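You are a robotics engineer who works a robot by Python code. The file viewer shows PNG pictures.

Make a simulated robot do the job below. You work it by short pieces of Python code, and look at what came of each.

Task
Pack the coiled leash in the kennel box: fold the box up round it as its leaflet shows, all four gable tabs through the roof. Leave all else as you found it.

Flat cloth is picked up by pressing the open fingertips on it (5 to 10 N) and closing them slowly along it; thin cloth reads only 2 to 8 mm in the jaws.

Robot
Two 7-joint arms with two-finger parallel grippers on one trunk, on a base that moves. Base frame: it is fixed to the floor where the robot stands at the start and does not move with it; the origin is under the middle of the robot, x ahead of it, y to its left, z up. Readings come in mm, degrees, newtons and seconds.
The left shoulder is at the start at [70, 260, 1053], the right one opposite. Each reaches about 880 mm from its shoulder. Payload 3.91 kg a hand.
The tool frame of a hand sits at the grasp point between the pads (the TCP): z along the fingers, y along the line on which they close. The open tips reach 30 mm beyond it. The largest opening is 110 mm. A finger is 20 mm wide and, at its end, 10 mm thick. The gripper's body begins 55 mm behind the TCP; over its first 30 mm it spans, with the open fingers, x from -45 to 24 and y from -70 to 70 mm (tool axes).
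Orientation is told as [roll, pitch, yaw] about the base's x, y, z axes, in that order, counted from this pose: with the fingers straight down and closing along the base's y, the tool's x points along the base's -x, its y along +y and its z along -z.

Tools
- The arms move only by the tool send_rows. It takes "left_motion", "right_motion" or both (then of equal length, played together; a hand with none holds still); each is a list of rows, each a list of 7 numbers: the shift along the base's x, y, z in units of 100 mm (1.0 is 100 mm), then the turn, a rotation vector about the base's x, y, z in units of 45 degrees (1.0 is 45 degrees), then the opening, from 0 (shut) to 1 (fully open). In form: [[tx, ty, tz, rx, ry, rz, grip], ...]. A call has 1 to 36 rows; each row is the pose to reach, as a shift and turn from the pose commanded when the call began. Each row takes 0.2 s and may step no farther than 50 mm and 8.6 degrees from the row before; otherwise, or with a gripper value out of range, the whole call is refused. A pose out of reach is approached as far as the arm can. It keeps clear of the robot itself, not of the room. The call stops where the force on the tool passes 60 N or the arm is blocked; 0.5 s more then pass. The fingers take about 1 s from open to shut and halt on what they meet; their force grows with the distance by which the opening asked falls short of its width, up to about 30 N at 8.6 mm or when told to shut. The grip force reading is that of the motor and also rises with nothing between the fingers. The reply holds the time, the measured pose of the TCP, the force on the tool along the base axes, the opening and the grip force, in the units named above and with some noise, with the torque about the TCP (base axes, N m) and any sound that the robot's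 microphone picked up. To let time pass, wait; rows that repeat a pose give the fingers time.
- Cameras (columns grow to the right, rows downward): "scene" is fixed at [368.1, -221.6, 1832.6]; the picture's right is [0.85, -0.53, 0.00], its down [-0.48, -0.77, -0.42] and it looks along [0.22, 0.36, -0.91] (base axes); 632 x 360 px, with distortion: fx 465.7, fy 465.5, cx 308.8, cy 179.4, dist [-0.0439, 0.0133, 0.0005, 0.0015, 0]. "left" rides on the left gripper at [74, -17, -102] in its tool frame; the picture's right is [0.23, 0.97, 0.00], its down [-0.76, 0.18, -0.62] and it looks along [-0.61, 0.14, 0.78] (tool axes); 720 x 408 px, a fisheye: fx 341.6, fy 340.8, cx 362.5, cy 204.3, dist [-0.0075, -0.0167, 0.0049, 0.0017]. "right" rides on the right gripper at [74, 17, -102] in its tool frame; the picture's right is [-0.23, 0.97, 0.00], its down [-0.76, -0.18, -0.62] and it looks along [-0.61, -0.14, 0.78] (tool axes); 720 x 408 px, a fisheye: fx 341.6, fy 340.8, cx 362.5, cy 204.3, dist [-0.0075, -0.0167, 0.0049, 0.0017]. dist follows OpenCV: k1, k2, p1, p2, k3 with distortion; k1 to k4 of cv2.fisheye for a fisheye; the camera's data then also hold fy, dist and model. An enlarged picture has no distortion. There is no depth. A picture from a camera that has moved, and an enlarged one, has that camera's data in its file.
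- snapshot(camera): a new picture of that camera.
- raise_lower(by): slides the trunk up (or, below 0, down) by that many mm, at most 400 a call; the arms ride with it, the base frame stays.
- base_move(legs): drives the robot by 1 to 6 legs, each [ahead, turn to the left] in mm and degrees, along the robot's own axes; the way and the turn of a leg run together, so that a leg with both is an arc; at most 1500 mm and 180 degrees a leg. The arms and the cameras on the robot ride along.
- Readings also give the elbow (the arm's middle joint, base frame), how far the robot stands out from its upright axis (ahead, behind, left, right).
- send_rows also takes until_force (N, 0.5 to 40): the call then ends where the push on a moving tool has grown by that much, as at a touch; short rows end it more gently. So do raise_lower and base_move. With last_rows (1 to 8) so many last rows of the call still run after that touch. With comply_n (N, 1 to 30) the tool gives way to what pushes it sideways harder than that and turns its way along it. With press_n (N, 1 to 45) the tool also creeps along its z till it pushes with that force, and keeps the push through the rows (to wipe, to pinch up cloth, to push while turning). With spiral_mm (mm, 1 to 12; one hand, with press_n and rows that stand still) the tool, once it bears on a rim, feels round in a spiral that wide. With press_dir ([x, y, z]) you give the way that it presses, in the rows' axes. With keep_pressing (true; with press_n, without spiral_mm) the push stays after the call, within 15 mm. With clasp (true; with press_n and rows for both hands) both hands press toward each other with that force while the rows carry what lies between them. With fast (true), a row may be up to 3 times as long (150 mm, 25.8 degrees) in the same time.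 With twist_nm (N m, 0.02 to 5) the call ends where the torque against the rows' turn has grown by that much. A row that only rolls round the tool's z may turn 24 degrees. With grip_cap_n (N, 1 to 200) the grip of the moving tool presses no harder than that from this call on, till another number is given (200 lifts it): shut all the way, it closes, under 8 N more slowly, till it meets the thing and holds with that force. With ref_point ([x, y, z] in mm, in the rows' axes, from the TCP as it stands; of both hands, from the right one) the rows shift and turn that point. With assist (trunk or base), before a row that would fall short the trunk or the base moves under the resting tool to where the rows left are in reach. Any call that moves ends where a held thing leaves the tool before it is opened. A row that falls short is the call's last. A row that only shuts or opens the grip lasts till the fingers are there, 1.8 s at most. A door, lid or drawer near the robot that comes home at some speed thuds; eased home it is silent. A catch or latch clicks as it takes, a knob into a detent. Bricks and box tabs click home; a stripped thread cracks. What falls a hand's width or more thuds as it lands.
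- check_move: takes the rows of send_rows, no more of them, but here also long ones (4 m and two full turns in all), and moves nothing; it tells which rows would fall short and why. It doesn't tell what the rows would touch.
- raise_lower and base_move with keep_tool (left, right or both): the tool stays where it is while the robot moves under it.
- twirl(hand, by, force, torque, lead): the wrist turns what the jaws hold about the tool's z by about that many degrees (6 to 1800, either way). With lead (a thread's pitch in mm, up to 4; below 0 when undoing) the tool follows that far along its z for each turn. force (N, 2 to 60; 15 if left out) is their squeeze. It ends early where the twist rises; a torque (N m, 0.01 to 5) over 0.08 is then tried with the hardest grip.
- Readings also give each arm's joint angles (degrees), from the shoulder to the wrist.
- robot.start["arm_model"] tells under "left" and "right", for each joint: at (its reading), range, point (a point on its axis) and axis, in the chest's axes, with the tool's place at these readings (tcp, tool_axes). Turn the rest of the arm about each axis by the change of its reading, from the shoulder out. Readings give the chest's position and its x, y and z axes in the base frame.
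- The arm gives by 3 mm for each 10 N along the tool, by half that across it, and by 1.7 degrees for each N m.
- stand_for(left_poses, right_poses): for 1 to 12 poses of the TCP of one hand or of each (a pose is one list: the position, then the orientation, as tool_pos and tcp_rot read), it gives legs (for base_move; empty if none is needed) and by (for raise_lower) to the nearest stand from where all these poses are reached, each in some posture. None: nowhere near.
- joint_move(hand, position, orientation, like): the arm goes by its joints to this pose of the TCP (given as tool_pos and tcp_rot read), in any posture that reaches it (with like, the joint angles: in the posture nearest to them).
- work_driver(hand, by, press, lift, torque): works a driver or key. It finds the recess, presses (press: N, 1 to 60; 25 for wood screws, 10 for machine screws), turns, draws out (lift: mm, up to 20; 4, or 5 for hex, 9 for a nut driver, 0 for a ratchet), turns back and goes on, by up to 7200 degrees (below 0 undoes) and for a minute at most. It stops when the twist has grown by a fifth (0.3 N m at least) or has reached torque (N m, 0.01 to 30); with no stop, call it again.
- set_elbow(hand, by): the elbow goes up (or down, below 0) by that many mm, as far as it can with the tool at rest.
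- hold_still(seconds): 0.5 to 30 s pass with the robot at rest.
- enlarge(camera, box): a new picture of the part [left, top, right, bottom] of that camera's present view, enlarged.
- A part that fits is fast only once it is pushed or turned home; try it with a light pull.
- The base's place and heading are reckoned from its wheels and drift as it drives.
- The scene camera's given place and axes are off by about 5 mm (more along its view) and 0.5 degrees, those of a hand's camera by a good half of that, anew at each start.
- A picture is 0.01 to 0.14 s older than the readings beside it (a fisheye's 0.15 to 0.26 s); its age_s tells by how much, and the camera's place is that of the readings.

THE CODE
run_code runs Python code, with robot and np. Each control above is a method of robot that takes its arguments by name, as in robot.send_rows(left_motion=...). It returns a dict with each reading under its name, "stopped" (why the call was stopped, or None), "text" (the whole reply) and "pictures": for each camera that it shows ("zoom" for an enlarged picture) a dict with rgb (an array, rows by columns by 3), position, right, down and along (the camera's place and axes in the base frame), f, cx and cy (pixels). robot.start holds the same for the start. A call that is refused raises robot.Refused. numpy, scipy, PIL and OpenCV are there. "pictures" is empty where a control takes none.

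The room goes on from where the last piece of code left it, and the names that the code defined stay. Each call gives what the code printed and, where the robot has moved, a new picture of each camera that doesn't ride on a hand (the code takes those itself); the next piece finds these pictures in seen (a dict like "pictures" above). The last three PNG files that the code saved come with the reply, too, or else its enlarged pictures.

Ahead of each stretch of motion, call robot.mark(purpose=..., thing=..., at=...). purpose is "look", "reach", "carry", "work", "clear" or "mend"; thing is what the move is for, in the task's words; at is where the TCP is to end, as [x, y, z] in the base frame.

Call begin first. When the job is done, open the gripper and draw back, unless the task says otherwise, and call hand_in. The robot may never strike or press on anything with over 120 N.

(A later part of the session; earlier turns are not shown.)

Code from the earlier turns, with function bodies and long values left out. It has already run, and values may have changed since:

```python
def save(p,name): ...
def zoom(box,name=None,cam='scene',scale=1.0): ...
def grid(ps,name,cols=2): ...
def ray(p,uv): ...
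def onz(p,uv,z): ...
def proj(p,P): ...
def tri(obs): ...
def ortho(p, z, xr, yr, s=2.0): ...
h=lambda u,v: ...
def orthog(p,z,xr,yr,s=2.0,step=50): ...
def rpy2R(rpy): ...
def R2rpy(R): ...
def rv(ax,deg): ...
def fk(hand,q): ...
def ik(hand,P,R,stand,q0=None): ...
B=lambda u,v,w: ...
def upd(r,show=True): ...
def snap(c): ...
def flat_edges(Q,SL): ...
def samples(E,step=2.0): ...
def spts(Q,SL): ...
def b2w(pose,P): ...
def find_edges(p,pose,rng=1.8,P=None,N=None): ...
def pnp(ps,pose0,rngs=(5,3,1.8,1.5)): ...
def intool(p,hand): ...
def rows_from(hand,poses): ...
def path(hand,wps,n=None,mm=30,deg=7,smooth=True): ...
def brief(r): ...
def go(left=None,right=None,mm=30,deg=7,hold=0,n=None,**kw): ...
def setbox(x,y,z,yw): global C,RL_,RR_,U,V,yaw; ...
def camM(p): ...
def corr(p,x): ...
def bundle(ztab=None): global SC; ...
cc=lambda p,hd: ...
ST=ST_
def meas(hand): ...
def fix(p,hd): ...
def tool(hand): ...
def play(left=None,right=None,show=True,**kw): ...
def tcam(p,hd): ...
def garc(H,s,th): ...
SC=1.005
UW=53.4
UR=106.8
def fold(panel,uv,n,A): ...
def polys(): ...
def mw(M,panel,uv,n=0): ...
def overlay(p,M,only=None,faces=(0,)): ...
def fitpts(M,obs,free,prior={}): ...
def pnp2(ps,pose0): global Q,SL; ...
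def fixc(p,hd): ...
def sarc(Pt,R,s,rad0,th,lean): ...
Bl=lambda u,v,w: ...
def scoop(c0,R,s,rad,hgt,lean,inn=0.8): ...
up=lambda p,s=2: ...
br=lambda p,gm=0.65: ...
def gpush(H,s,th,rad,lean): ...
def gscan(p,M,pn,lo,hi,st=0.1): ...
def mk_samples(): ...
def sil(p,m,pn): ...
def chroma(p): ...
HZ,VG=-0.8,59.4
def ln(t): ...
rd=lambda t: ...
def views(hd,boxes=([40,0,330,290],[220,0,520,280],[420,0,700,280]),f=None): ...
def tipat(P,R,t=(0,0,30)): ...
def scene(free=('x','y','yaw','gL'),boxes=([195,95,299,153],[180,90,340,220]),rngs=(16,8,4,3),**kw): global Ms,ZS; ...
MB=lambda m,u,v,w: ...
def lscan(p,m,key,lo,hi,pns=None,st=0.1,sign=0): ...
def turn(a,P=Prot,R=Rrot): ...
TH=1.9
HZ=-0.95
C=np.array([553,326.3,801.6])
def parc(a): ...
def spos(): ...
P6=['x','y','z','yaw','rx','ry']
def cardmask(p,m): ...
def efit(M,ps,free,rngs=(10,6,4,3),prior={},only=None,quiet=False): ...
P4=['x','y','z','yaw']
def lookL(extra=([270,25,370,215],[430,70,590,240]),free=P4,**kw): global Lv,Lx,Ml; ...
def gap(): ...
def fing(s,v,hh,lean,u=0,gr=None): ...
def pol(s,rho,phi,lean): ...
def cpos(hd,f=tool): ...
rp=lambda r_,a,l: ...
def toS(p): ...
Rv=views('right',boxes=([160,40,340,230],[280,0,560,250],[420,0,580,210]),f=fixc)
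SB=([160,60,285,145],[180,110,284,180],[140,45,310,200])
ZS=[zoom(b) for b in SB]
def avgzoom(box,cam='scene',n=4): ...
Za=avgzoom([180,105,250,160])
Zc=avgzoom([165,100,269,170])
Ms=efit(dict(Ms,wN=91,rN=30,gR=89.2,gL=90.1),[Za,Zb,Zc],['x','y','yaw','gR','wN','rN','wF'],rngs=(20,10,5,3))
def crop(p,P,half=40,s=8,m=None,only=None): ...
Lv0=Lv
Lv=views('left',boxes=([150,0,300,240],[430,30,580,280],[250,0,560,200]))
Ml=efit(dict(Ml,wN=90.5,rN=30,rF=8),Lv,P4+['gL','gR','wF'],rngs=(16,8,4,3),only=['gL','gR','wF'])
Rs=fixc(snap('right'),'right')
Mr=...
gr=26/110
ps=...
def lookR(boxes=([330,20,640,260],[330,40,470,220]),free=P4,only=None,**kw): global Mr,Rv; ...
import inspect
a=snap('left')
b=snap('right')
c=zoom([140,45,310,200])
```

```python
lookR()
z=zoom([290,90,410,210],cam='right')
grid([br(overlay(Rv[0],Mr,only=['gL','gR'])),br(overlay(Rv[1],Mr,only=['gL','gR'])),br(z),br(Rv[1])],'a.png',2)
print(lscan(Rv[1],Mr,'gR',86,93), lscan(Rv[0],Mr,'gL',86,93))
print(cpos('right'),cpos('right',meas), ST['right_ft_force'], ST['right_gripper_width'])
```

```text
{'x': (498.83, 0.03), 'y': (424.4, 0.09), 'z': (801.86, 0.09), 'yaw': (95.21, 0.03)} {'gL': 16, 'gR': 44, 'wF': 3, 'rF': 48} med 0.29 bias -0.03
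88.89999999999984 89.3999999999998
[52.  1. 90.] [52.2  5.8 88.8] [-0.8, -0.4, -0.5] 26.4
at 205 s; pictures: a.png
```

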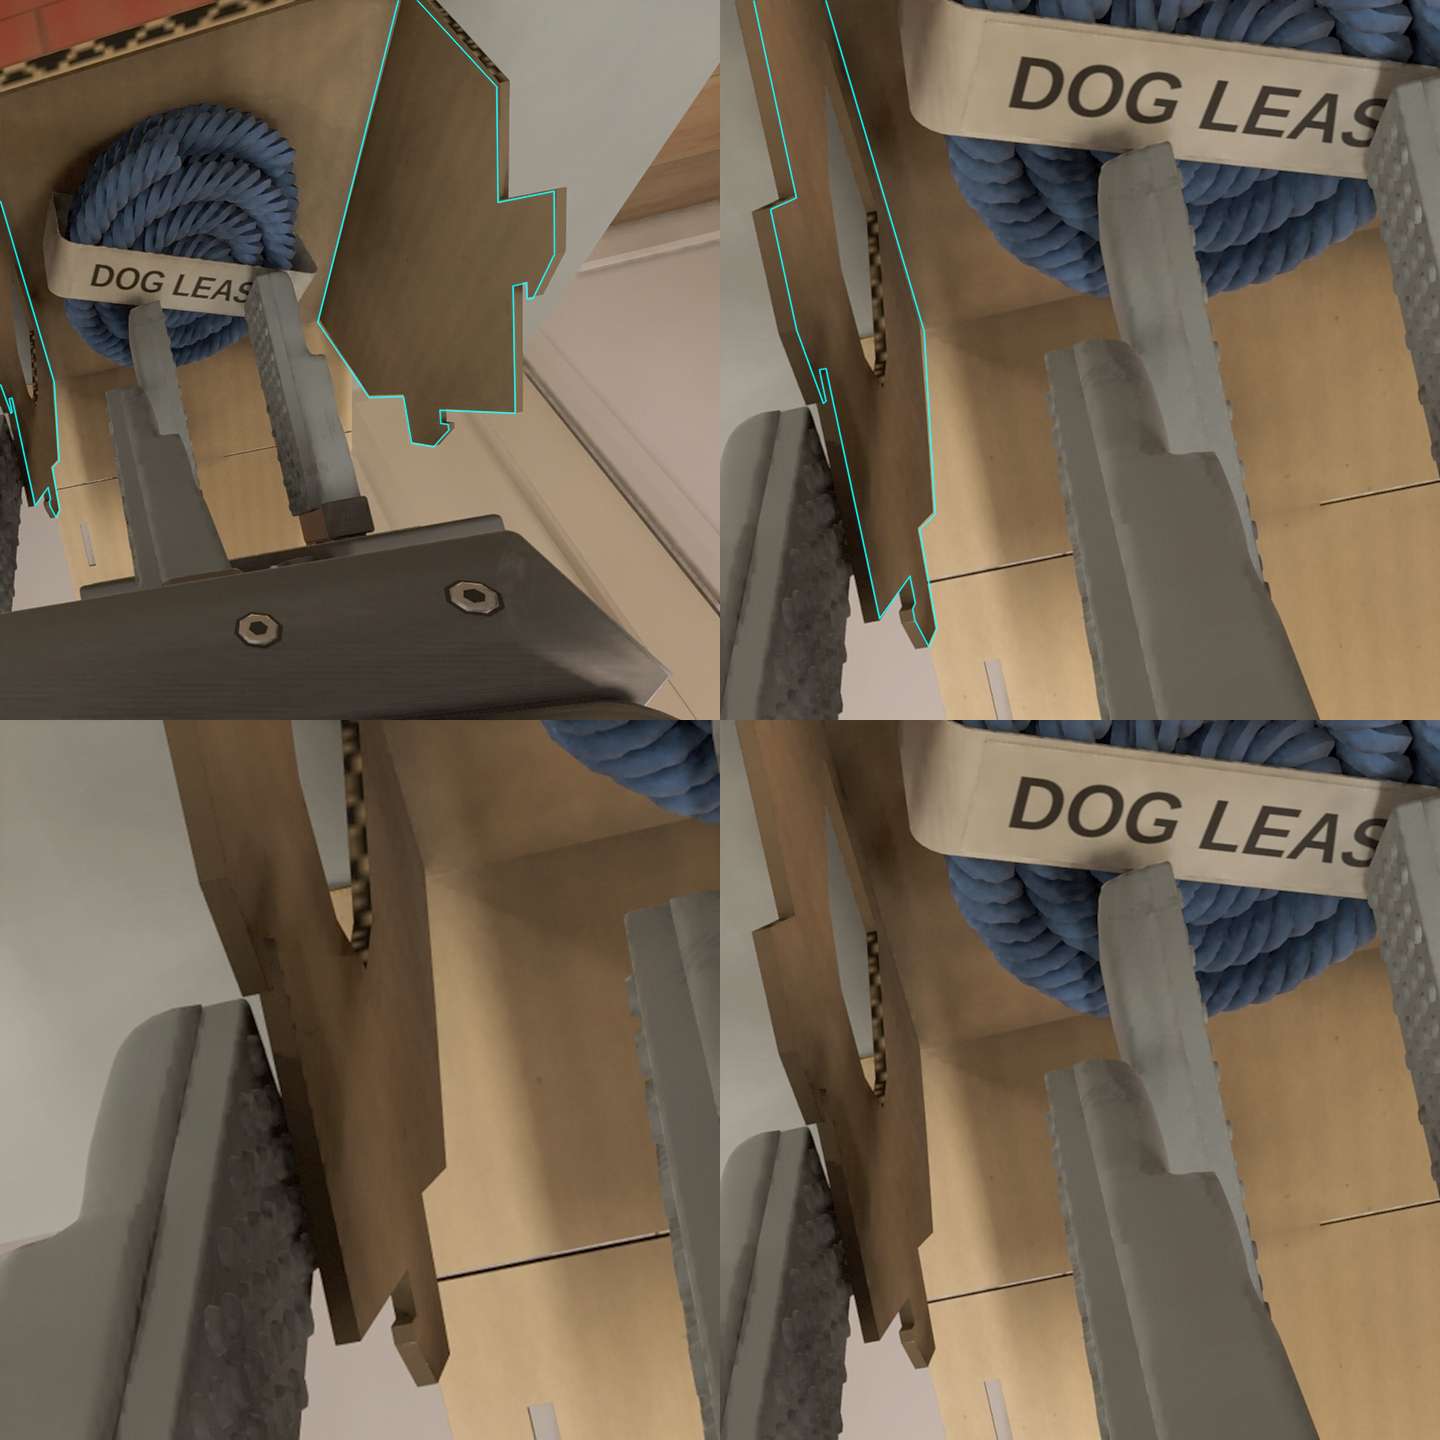

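```python
p=fing(-1,-1,90,20,u=49.8,gr=gr)
robot.mark(purpose='work',thing='door gable of the kennel box',at=[float(x) for x in p[0]])
go(right=[p],mm=2,hold=2)
lookR(free=P4+('gR','gL') if isinstance(P4,tuple) else P4+['gR','gL'])
print(lscan(Rv[1],Mr,'gR',86,93), lscan(Rv[0],Mr,'gL',86,93))
z=zoom([290,90,410,210],cam='right')
grid([br(overlay(Rv[0],Mr,only=['gL','gR'])),br(z)],'a.png',2)
```

```text
t 206.5 stopped: None
  left [495.4, 444.5, 862.6] [0.2, -25.1, -84.8] F [0.8, 4.1, 17.6] T [0.02, 0.02, 0.04] w 28.3 gf 0.0
  right [548.5, 414.9, 915.4] [0.3, -20.5, 95.3] F [-0.7, 0.1, -0.4] T [0.01, 0.03, 0.01] w 26.4 gf 0.1
  > left_mean force: [0.29, 2.92, 17.64]
  > left_still pressing with: 18
  > right_mean force: [-0.67, -0.16, 0.15]
  > right joints allow a turn about the tool's z of: [70.0, -290.0]
  > stops so far: 1, the hardest at 76 N
{'x': (498.55, 0.16), 'y': (424.67, 0.42), 'z': (801.27, 0.32), 'yaw': (95.19, 0.07), 'gR': (89.57, 0.1), 'gL': (89.68, 0.28)} {'gL': 15, 'gR': 39, 'wF': 3, 'rF': 45} med 0.26 bias -0.05
89.4999999999998 89.4999999999998
at 207 s; pictures: scene, a.png
```

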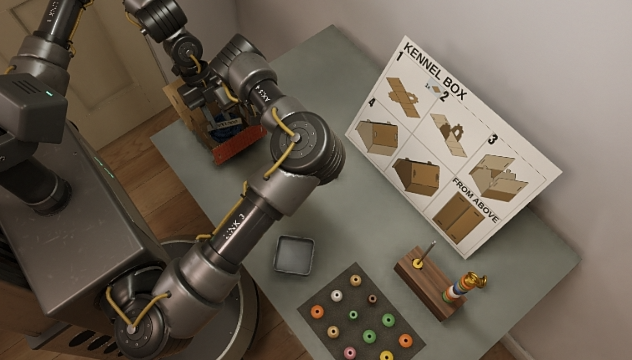

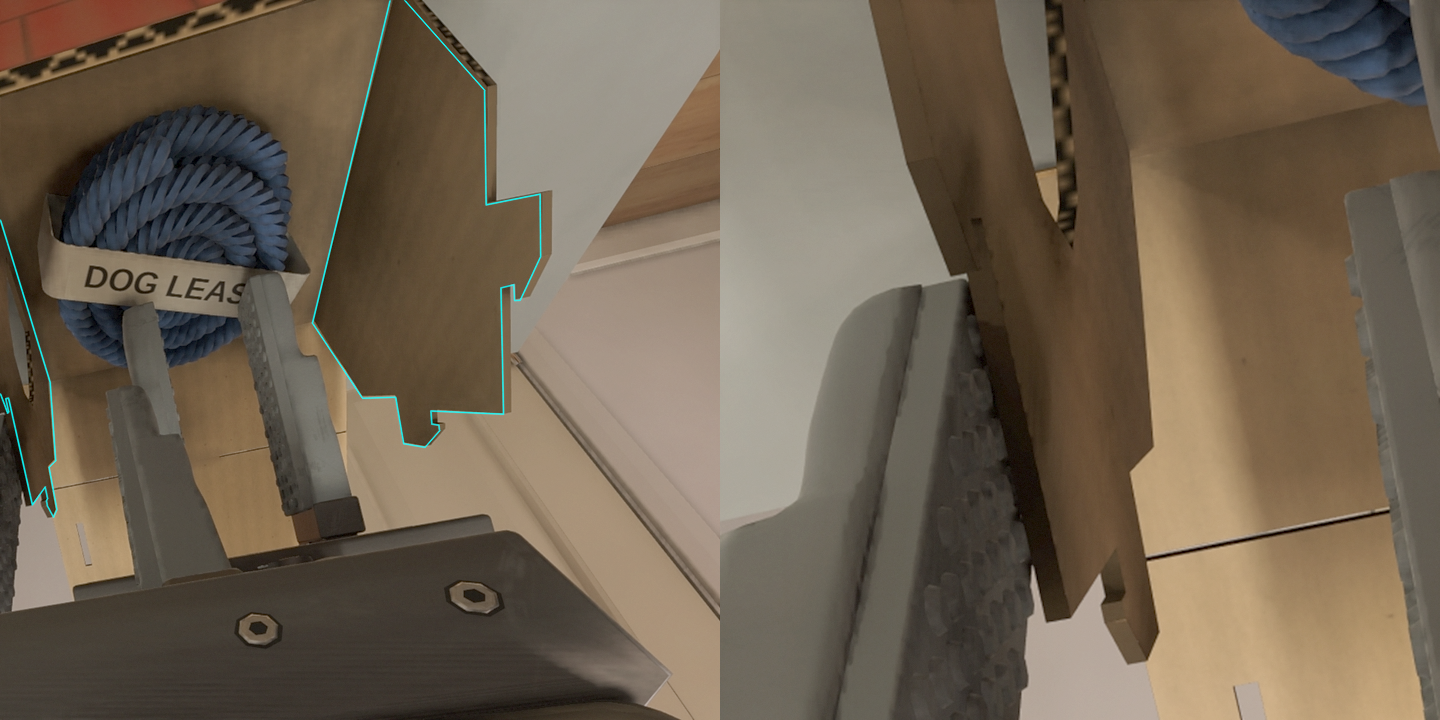

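```python
p=fing(-1,-1,90,20,u=48.2,gr=gr); q=fing(-1,-1,90,20,u=52,gr=gr)
play(right=[p,p,p,q,q,q])
fr=list(P4)+['gR','gL']
lookR(free=fr)
print(lscan(Rv[1],Mr,'gR',86,93), lscan(Rv[0],Mr,'gL',86,93))
z=zoom([290,90,410,210],cam='right')
grid([br(overlay(Rv[0],Mr,only=['gL','gR'])),br(overlay(z,Mr,only=['gR']))],'a.png',2)
```

```text
t 207.8 stopped: None
  left [495.4, 444.5, 862.6] [0.2, -25.1, -84.8] F [0.6, 3.4, 17.2] T [0.03, 0.07, 0.04] w 28.3 gf 0.1
  right [551.0, 417.3, 915.1] [0.3, -20.5, 95.3] F [-0.3, -0.6, -1.2] T [0.0, 0.04, 0.0] w 26.4 gf 0.1
  > left_mean force: [0.9, 3.24, 17.04]
  > left_still pressing with: 18
  > right_mean force: [0.0, 0.06, -0.04]
  > right joints allow a turn about the tool's z of: [70.0, -290.0]
  > stops so far: 1, the hardest at 76 N
{'x': (498.35, 0.15), 'y': (423.88, 0.33), 'z': (801.5, 0.28), 'yaw': (95.19, 0.06), 'gR': (89.79, 0.09), 'gL': (89.56, 0.25)} {'gL': 16, 'gR': 55, 'wF': 3, 'rF': 49, 'rN': 1} med 0.3 bias -0.05
89.69999999999979 89.3999999999998
at 208 s; pictures: scene, a.png
```

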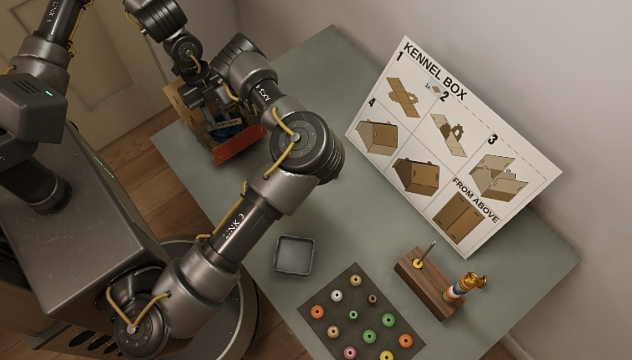

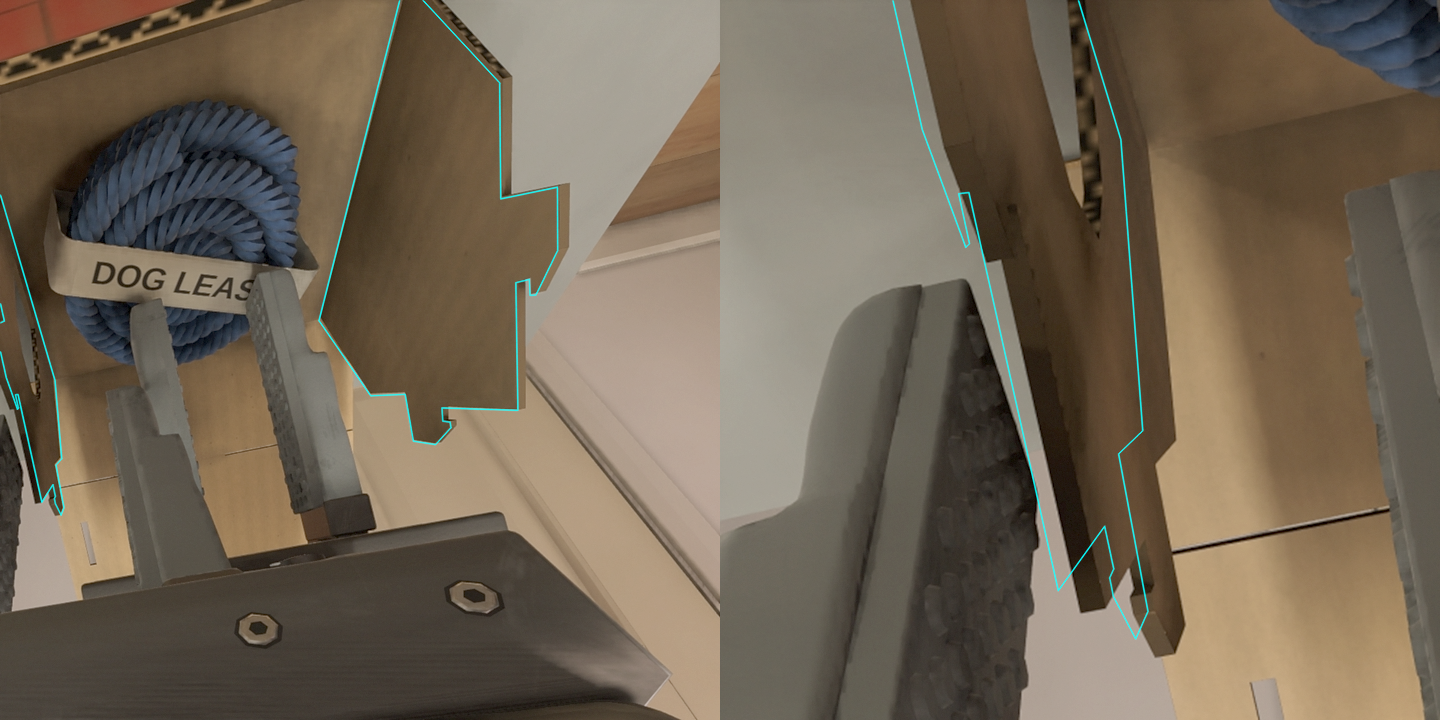

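```python
p=fing(-1,-1,90,20,u=46.7,gr=gr); q=fing(-1,-1,92,20,u=53,gr=gr)
play(right=[p,p,p,q,q,q])
lookR(free=fr)
print(lscan(Rv[1],Mr,'gR',86,93), lscan(Rv[0],Mr,'gL',86,93))
grid([br(overlay(Rv[0],Mr,only=['gL','gR'])),br(overlay(Rv[1],Mr,only=['gR']))],'a.png',2)
```

```text
t 209.1 stopped: None
  left [495.4, 444.5, 862.6] [0.2, -25.1, -84.8] F [0.1, 2.9, 17.2] T [-0.01, 0.04, -0.01] w 28.3 gf 0.1
  right [552.3, 417.7, 918.0] [0.3, -20.4, 95.3] F [-1.1, -0.3, 0.4] T [0.0, 0.05, -0.02] w 26.4 gf 0.1
  > left_mean force: [0.71, 3.1, 17.87]
  > left_still pressing with: 18
  > right_mean force: [0.02, -0.17, 0.24]
  > right joints allow a turn about the tool's z of: [70.0, -290.0]
  > stops so far: 1, the hardest at 76 N
{'x': (499.7, 0.15), 'y': (428.01, 0.38), 'z': (801.66, 0.29), 'yaw': (95.32, 0.07), 'gR': (89.62, 0.1), 'gL': (89.98, 0.25)} {'gL': 18, 'gR': 54, 'wF': 3, 'rF': 57} med 0.27 bias -0.01
89.5999999999998 89.89999999999978
at 209 s; pictures: scene, a.png
```

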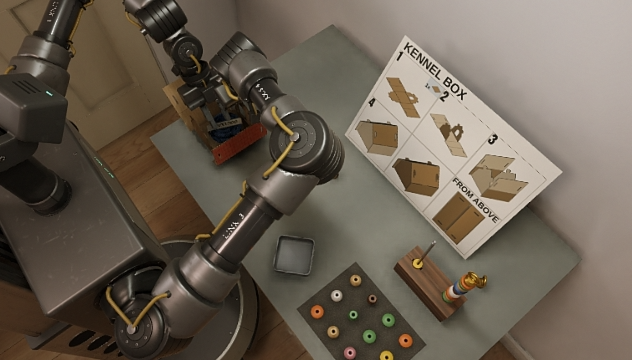

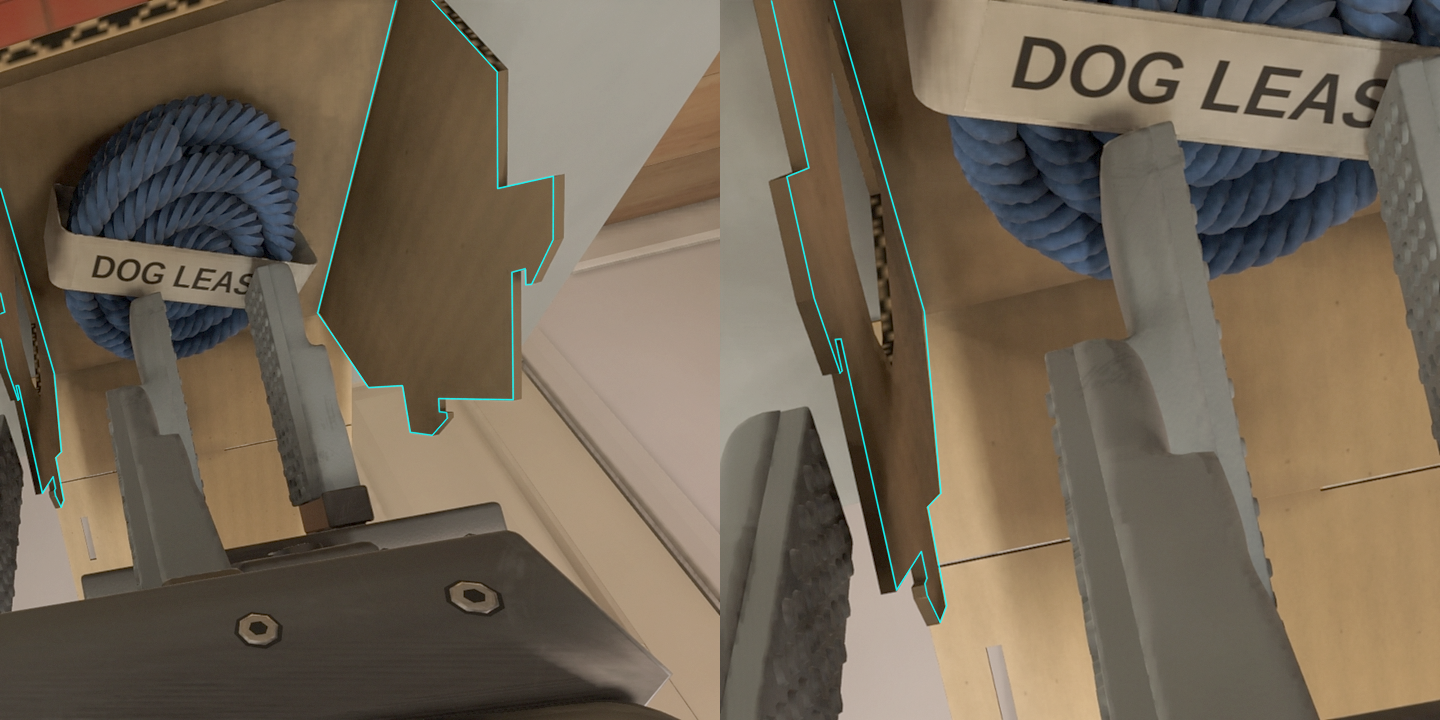

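```python
scene(('wN','rN'),boxes=SB,rngs=(30,16,8,4,3),wN=55,rN=50,gR=89.6)
print(Ml)
lookL(free=list(P4)+['gR','gL'],gR=89.6,gL=90,wN=Ms['wN'],rN=Ms['rN'])
grid([br(overlay(ZS[1],Ms))]+[br(overlay(x,Ml,only=['gL','gR','wN','rN'])) for x in Lv],'a.png',2)
```

```text
{'wN': (44.26, 0.26), 'rN': (17.67, 0.55)} {'gL': 17, 'gR': 33, 'wF': 59, 'rF': 6, 'wN': 76, 'rN': 98} med 0.7 bias 0.67
{'x': 497.31390730987175, 'y': 428.4230085052375, 'z': 803.0119417157807, 'yaw': 94.91693901907409, 'rx': 0, 'ry': 0, 'gL': 90.51511686885145, 'gR': 89.33525542350442, 'wF': 34.67979242050811, 'wN': 90.5, 'rF': 8, 'rN': 30}
{'x': (497.69, 0.06), 'y': (428.74, 0.06), 'z': (802.95, 0.06), 'yaw': (95.04, 0.04), 'gR': (89.85, 0.06), 'gL': (90.54, 0.08)} {'gL': 63, 'wF': 49, 'rN': 3, 'gR': 131, 'rF': 1} med 0.33 bias -1.53
at 209 s; pictures: a.png
```

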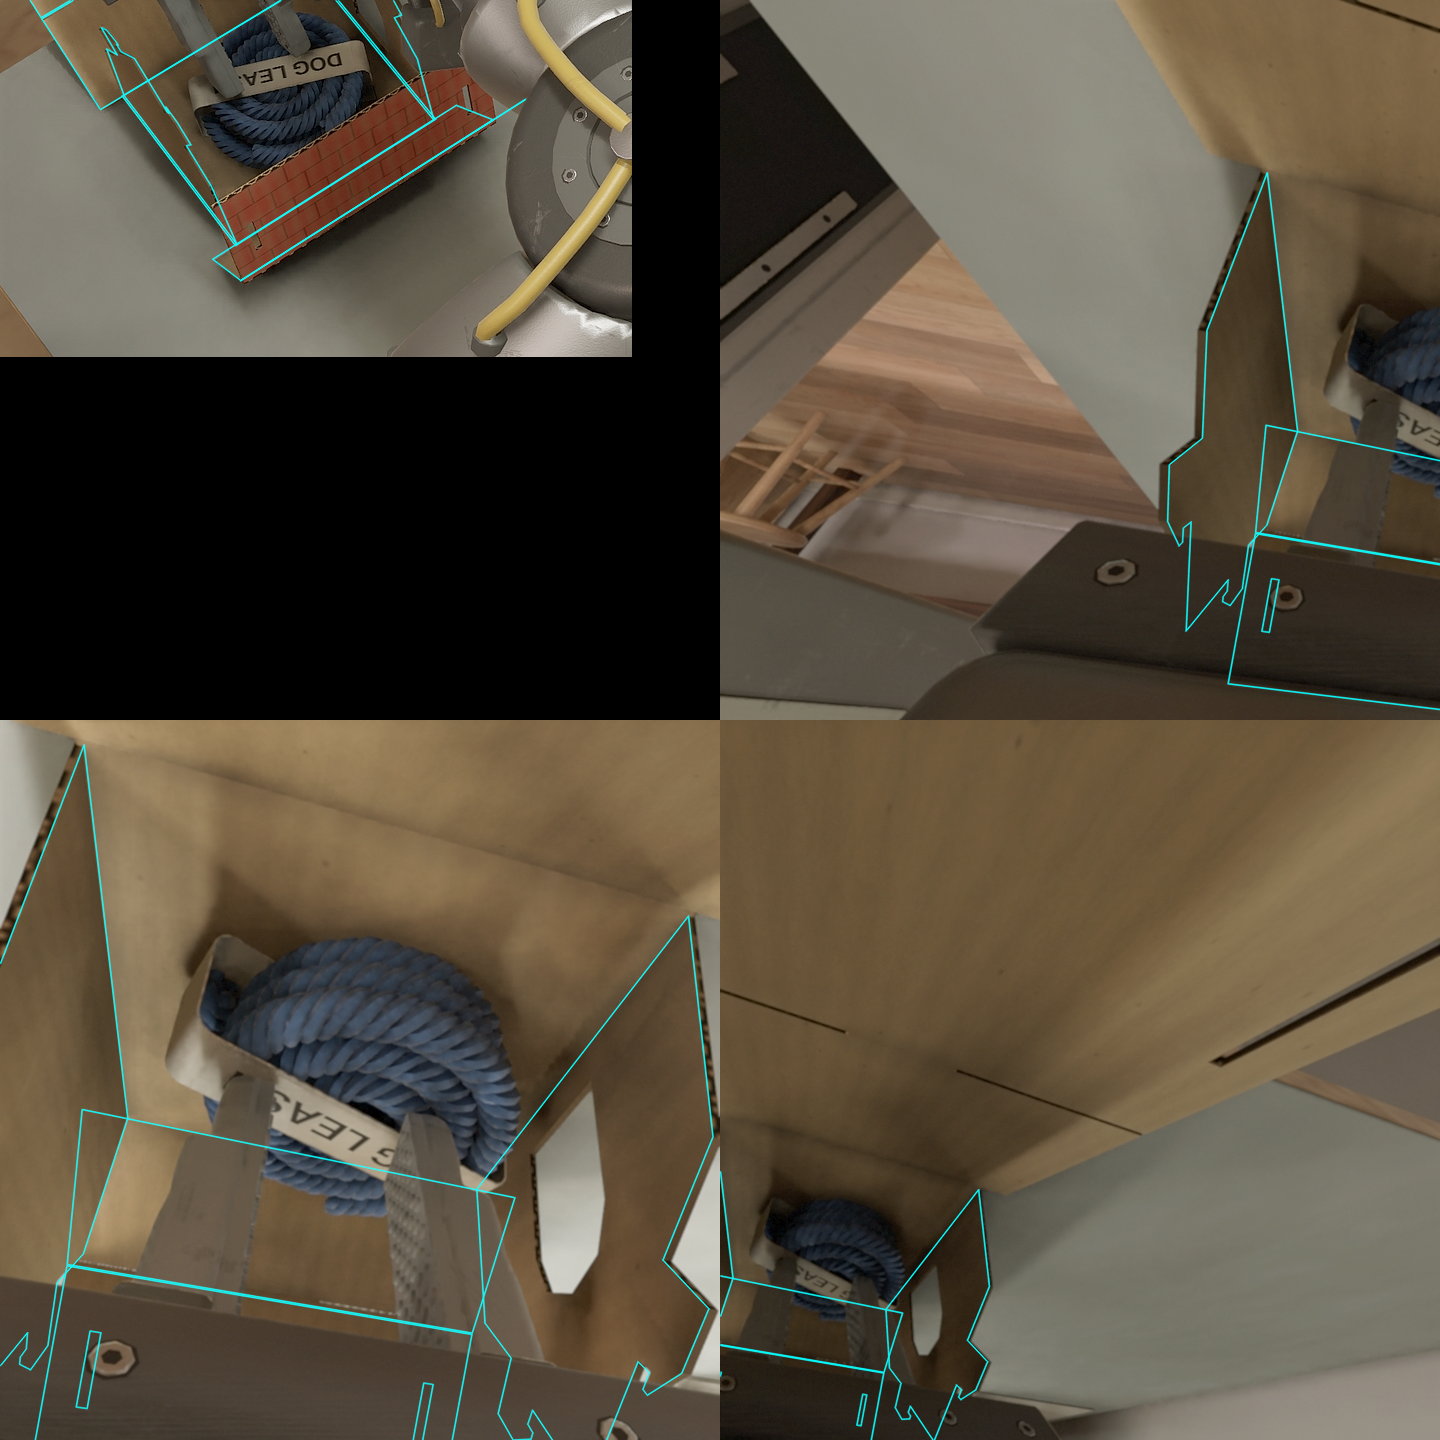

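```python
ims=[]
for w_,r_ in((45,40),(45,50),(47,45),(44,45)):
    ims.append(br(overlay(ZS[1],dict(Ms,wN=w_,rN=r_),only=['wN','rN'])))
grid(ims,'a.png',2)
```

```text
at 209 s; pictures: a.png
```

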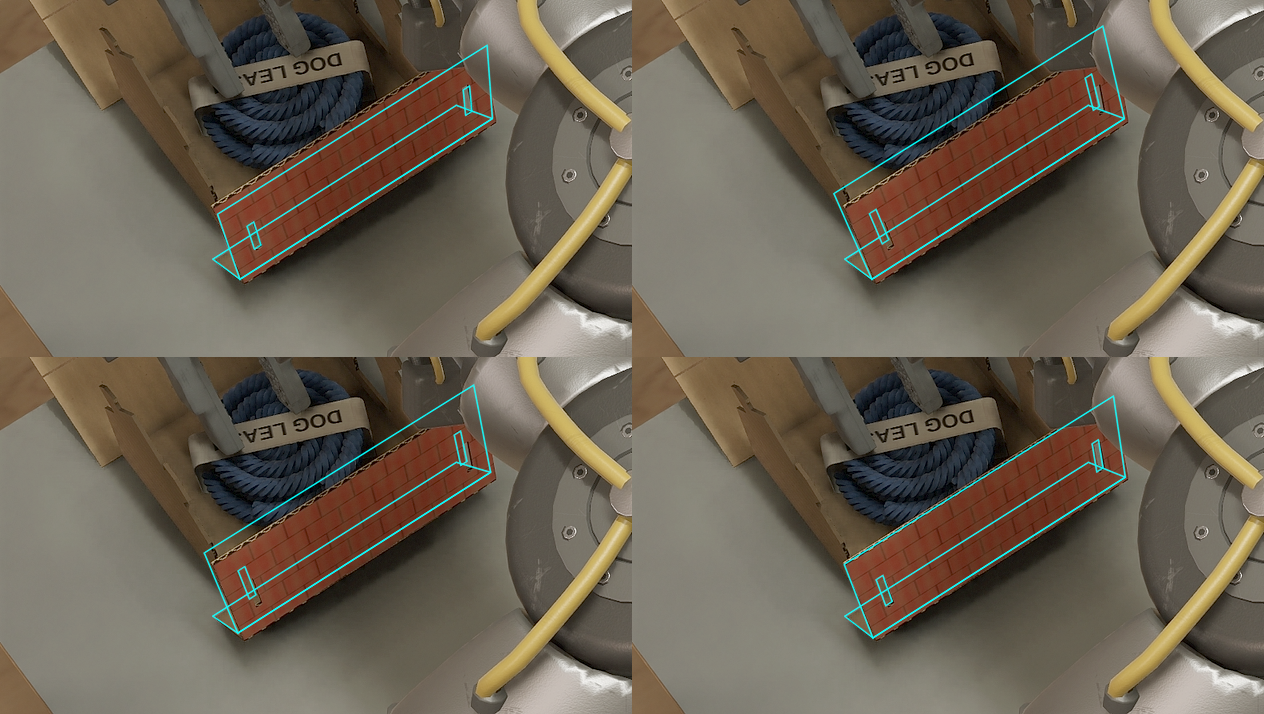

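```python
Ms.update(wN=44.3,rN=45)
wp=[fing(-1,2,102,20,u=56,gr=gr),fing(-1,12,122,20,u=57,gr=gr),fing(-1,35,142,20,u=55,gr=gr),fing(-1,78,142,21,u=44),fing(-1,111,112,25,u=28),fing(-1,115,70,29,u=12),fing(-1,105,40,33),fing(-1,93,28,35)]
robot.mark(purpose='reach',thing='right wall of the kennel box',at=[float(x) for x in wp[-1][0]])
r=go(right=wp,mm=32)
if not r['stopped']:
    robot.mark(purpose='work',thing='right wall and roof of the kennel box',at=[float(x) for x in pol(-1,44,90,35)[0]])
    r=play(right=[pol(-1,44,f_,35) for f_ in (42,52,62,70,76,80)])
    if not r['stopped']:
        r=play(right=[pol(-1,44,f_,35) for f_ in (83,86,88,89.5,89.5,89.5)],until_force=4)
scene(('wN','rN'),boxes=SB,rngs=(16,8,4,3),wN=93,rN=35)
z1=zoom([180,105,250,160]); z2=zoom([215,85,285,135])
grid([br(overlay(ZS[0],Ms,only=['wN','rN','gL','gR'])),br(ZS[2]),br(z1),br(z2)],'a.png',2)
grid([snap('left'),snap('right')],'b.png',2)
```

```text
t 211.6 stopped: None
  left [495.4, 444.5, 862.6] [0.2, -25.1, -84.8] F [2.3, 3.6, 18.6] T [0.03, 0.06, -0.05] w 28.3 gf 0.0
  right [505.5, 306.9, 847.9] [0.0, -34.7, 95.1] F [0.1, -0.9, -0.4] T [-0.01, 0.01, 0.01] w 60.4 gf 0.0
  > left_still pressing with: 18
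  > right joints allow a turn about the tool's z of: [70.0, -270.0]
  > stops so far: 1, the hardest at 76 N
t 213.0 stopped: None
  left [495.4, 444.5, 862.6] [0.2, -25.1, -84.8] F [0.1, 3.1, 18.0] T [0.07, 0.04, 0.02] w 28.3 gf 0.0
  right [502.5, 338.3, 862.5] [0.0, -34.5, 95.2] F [0.9, -0.5, 0.2] T [-0.06, 0.01, 0.0] w 60.4 gf 0.1
  > left_still pressing with: 18
  > right joints allow a turn about the tool's z of: [70.0, -280.0]
  > stops so far: 1, the hardest at 76 N
t 214.4 stopped: None
  left [495.4, 444.5, 862.6] [0.2, -25.1, -84.8] F [-0.4, 3.2, 17.6] T [0.02, 0.05, -0.02] w 28.3 gf 0.0
  right [501.5, 345.6, 862.8] [0.0, -34.5, 95.1] F [0.3, -1.5, -0.2] T [-0.04, 0.02, -0.03] w 60.4 gf 0.0
  > left_mean force: [0.42, 3.6, 17.16]
  > left_still pressing with: 18
  > right_mean force: [-0.01, -1.28, -0.05]
  > right joints allow a turn about the tool's z of: [70.0, -280.0]
  > stops so far: 1, the hardest at 76 N
{'wN': (87.2, 0.84), 'rN': (39.88, 2.11)} {'gR': 60, 'wF': 72, 'rF': 11, 'rN': 65, 'wN': 19, 'gL': 4} med 0.37 bias 1.11
at 214 s; pictures: scene, a.png, b.png
```

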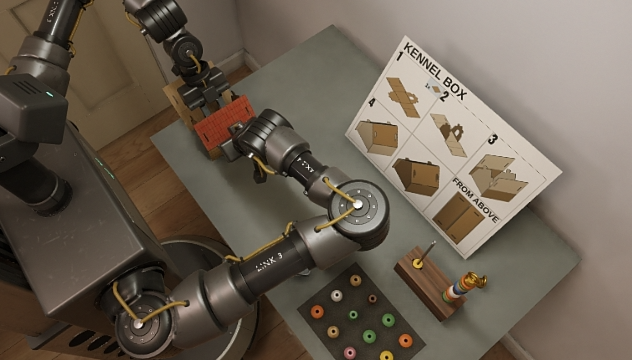

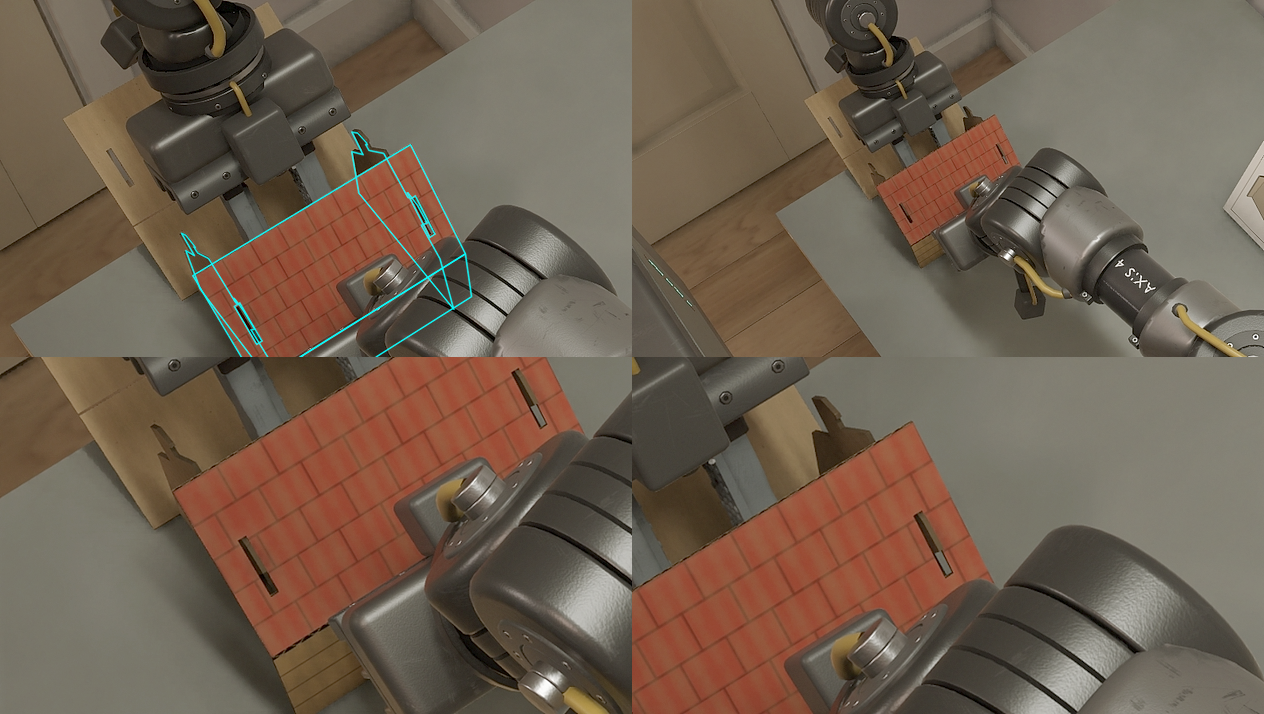

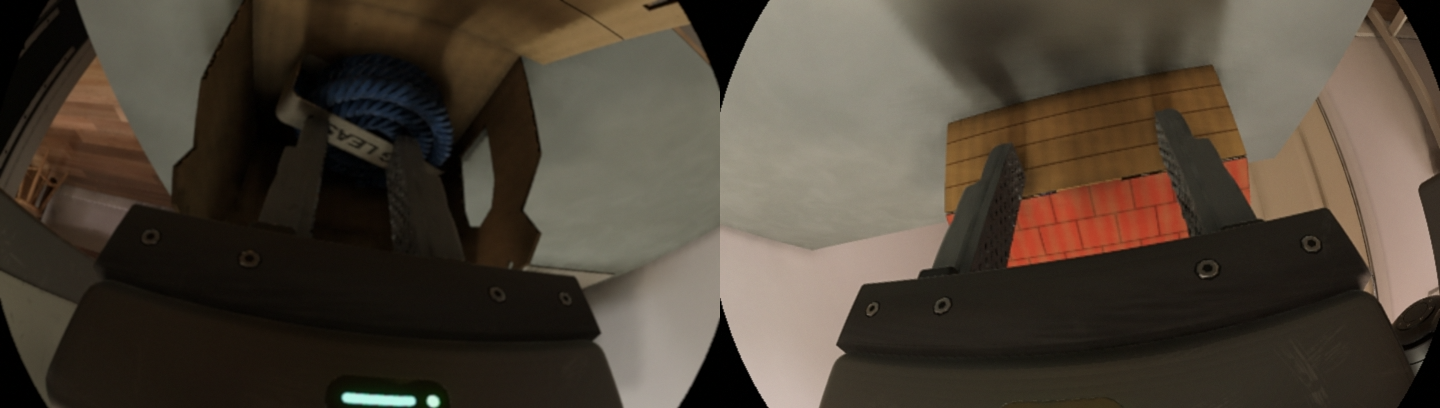

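```python
for pn,P in polys():
    if pn in('gL','rN','wN'): print(pn,(np.array(P)*SC).round(1).tolist())
print(SC,HZ,UW*SC,UR*SC,VG*SC)
z1=zoom([185,110,255,160]); 
grid([br(up(z1,2))],'a.png',1)
grid([br(up(overlay(z1,Ms,only=['wN','rN'],faces=(0,-1.9)),2))],'b.png',1)
```

```text
gL [[-53.5, 60.3], [-48.1, 111.3], [-31.4, 127.2], [-40.2, 140.1], [-31.7, 148.6], [-22.2, 150.0], [-21.2, 148.7], [-23.5, 146.2], [-20.8, 143.4], [0.0, 164.0], [20.8, 143.4], [23.5, 146.2], [21.2, 148.7], [22.2, 150.0], [31.7, 148.6], [40.2, 140.1], [31.4, 127.2], [48.1, 111.3], [53.5, 60.3]]
wN [[-54.1, -72.7], [-106.9, -72.7], [-106.9, 72.7], [-54.1, 72.7]]
rN [[-107.7, -72.7], [-182.6, -72.7], [-182.6, 72.7], [-107.7, 72.7]]
rN [[-128.4, 57.9], [-154.8, 57.9], [-154.8, 61.5], [-128.4, 61.5]]
rN [[-128.4, -61.5], [-154.8, -61.5], [-154.8, -57.9], [-128.4, -57.9]]
1.005 -0.95 53.666999999999994 107.33399999999999 59.696999999999996
at 214 s; pictures: a.png, b.png
```

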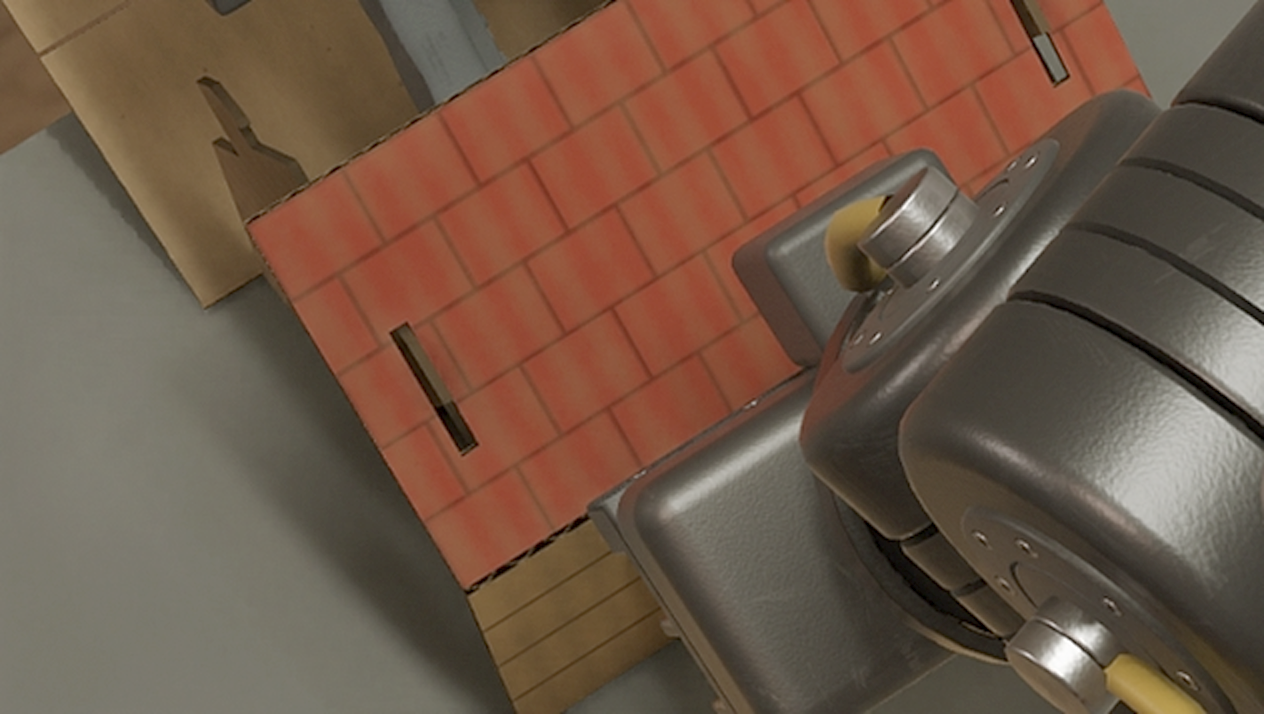

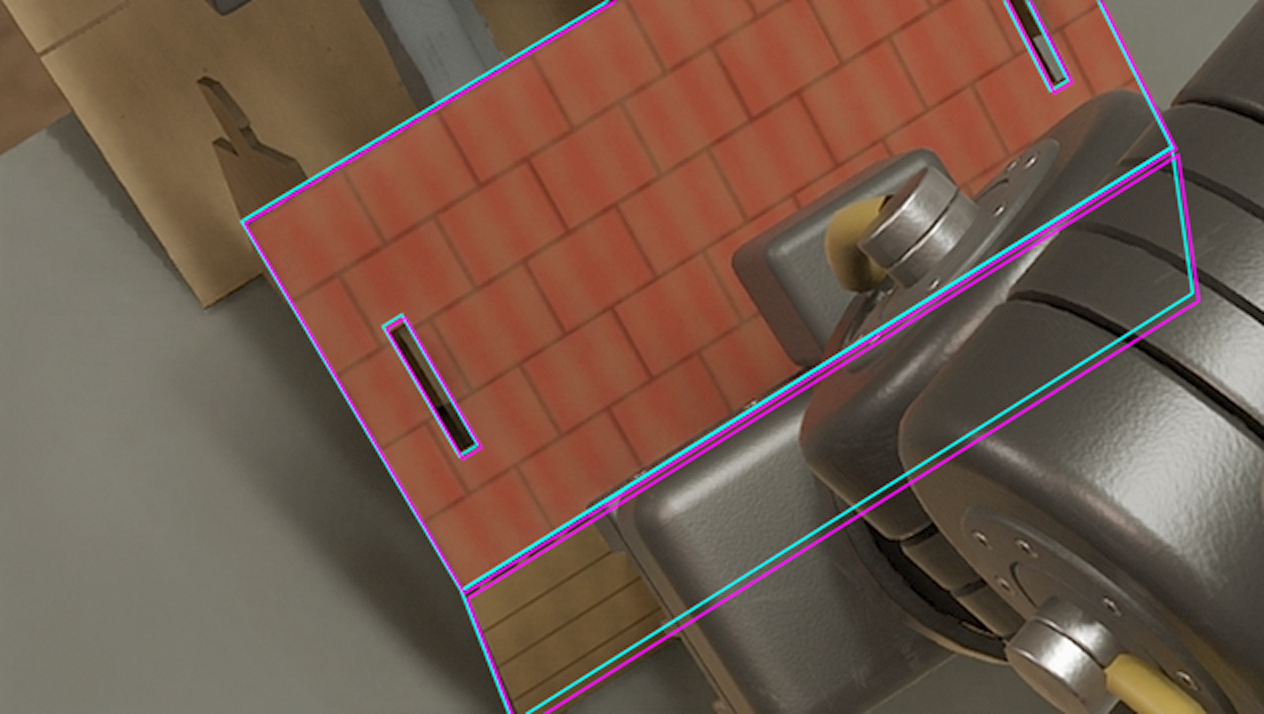

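```python
print(cpos('right'),cpos('right',meas))
M0=dict(Ms)
scene(('x','y','yaw','wN','rN','wF'),boxes=SB+([185,110,255,160],[215,85,285,135]),rngs=(8,4,3))
print(spos())
Rv=views('right',boxes=([200,40,420,260],[360,40,560,240]),f=fix)
Mt=efit(dict(Mr,wN=88,rN=40,x=497,y=427),Rv,['x','y','z','yaw','wN'],rngs=(30,20,10,5,4),only=['wN','rN'])
grid([br(overlay(x,Mt,only=['wN','rN'],faces=(-1.9,))) for x in Rv],'a.png',2)
za=avgzoom([190,110,250,150]); zb=avgzoom([215,85,275,125])
pa=mw(Ms,'rN',[-141,59.7]); pb=mw(Ms,'rN',[-141,-59.7])
grid([crop(za,pa,60,6),crop(zb,pb,60,6),crop(za,pa,60,6,Ms,['rN','gL']),crop(zb,pb,60,6,Ms,['rN','gR'])],'b.png',2)
```

```text
[  0.  -54.4  44. ] [ -2.4 -55.8  42.9]
{'x': (509.11, 0.06), 'y': (418.03, 0.15), 'yaw': (95.37, 0.08), 'wN': (86.66, 0.5), 'rN': (41.13, 1.24), 'wF': (32.91, 1.03)} {'gR': 108, 'wF': 93, 'rF': 10, 'rN': 100, 'wN': 31, 'gL': 2} med 0.33 bias 0.94
[496.10638272 426.43103682 801.6       ]
{'x': (497.18, 0.04), 'y': (425.22, 0.19), 'z': (800.97, 0.09), 'yaw': (95.22, 0.09), 'wN': (89.59, 0.17)} {'wN': 90, 'rN': 1} med 0.11 bias -0.02
at 214 s; pictures: a.png, b.png
```

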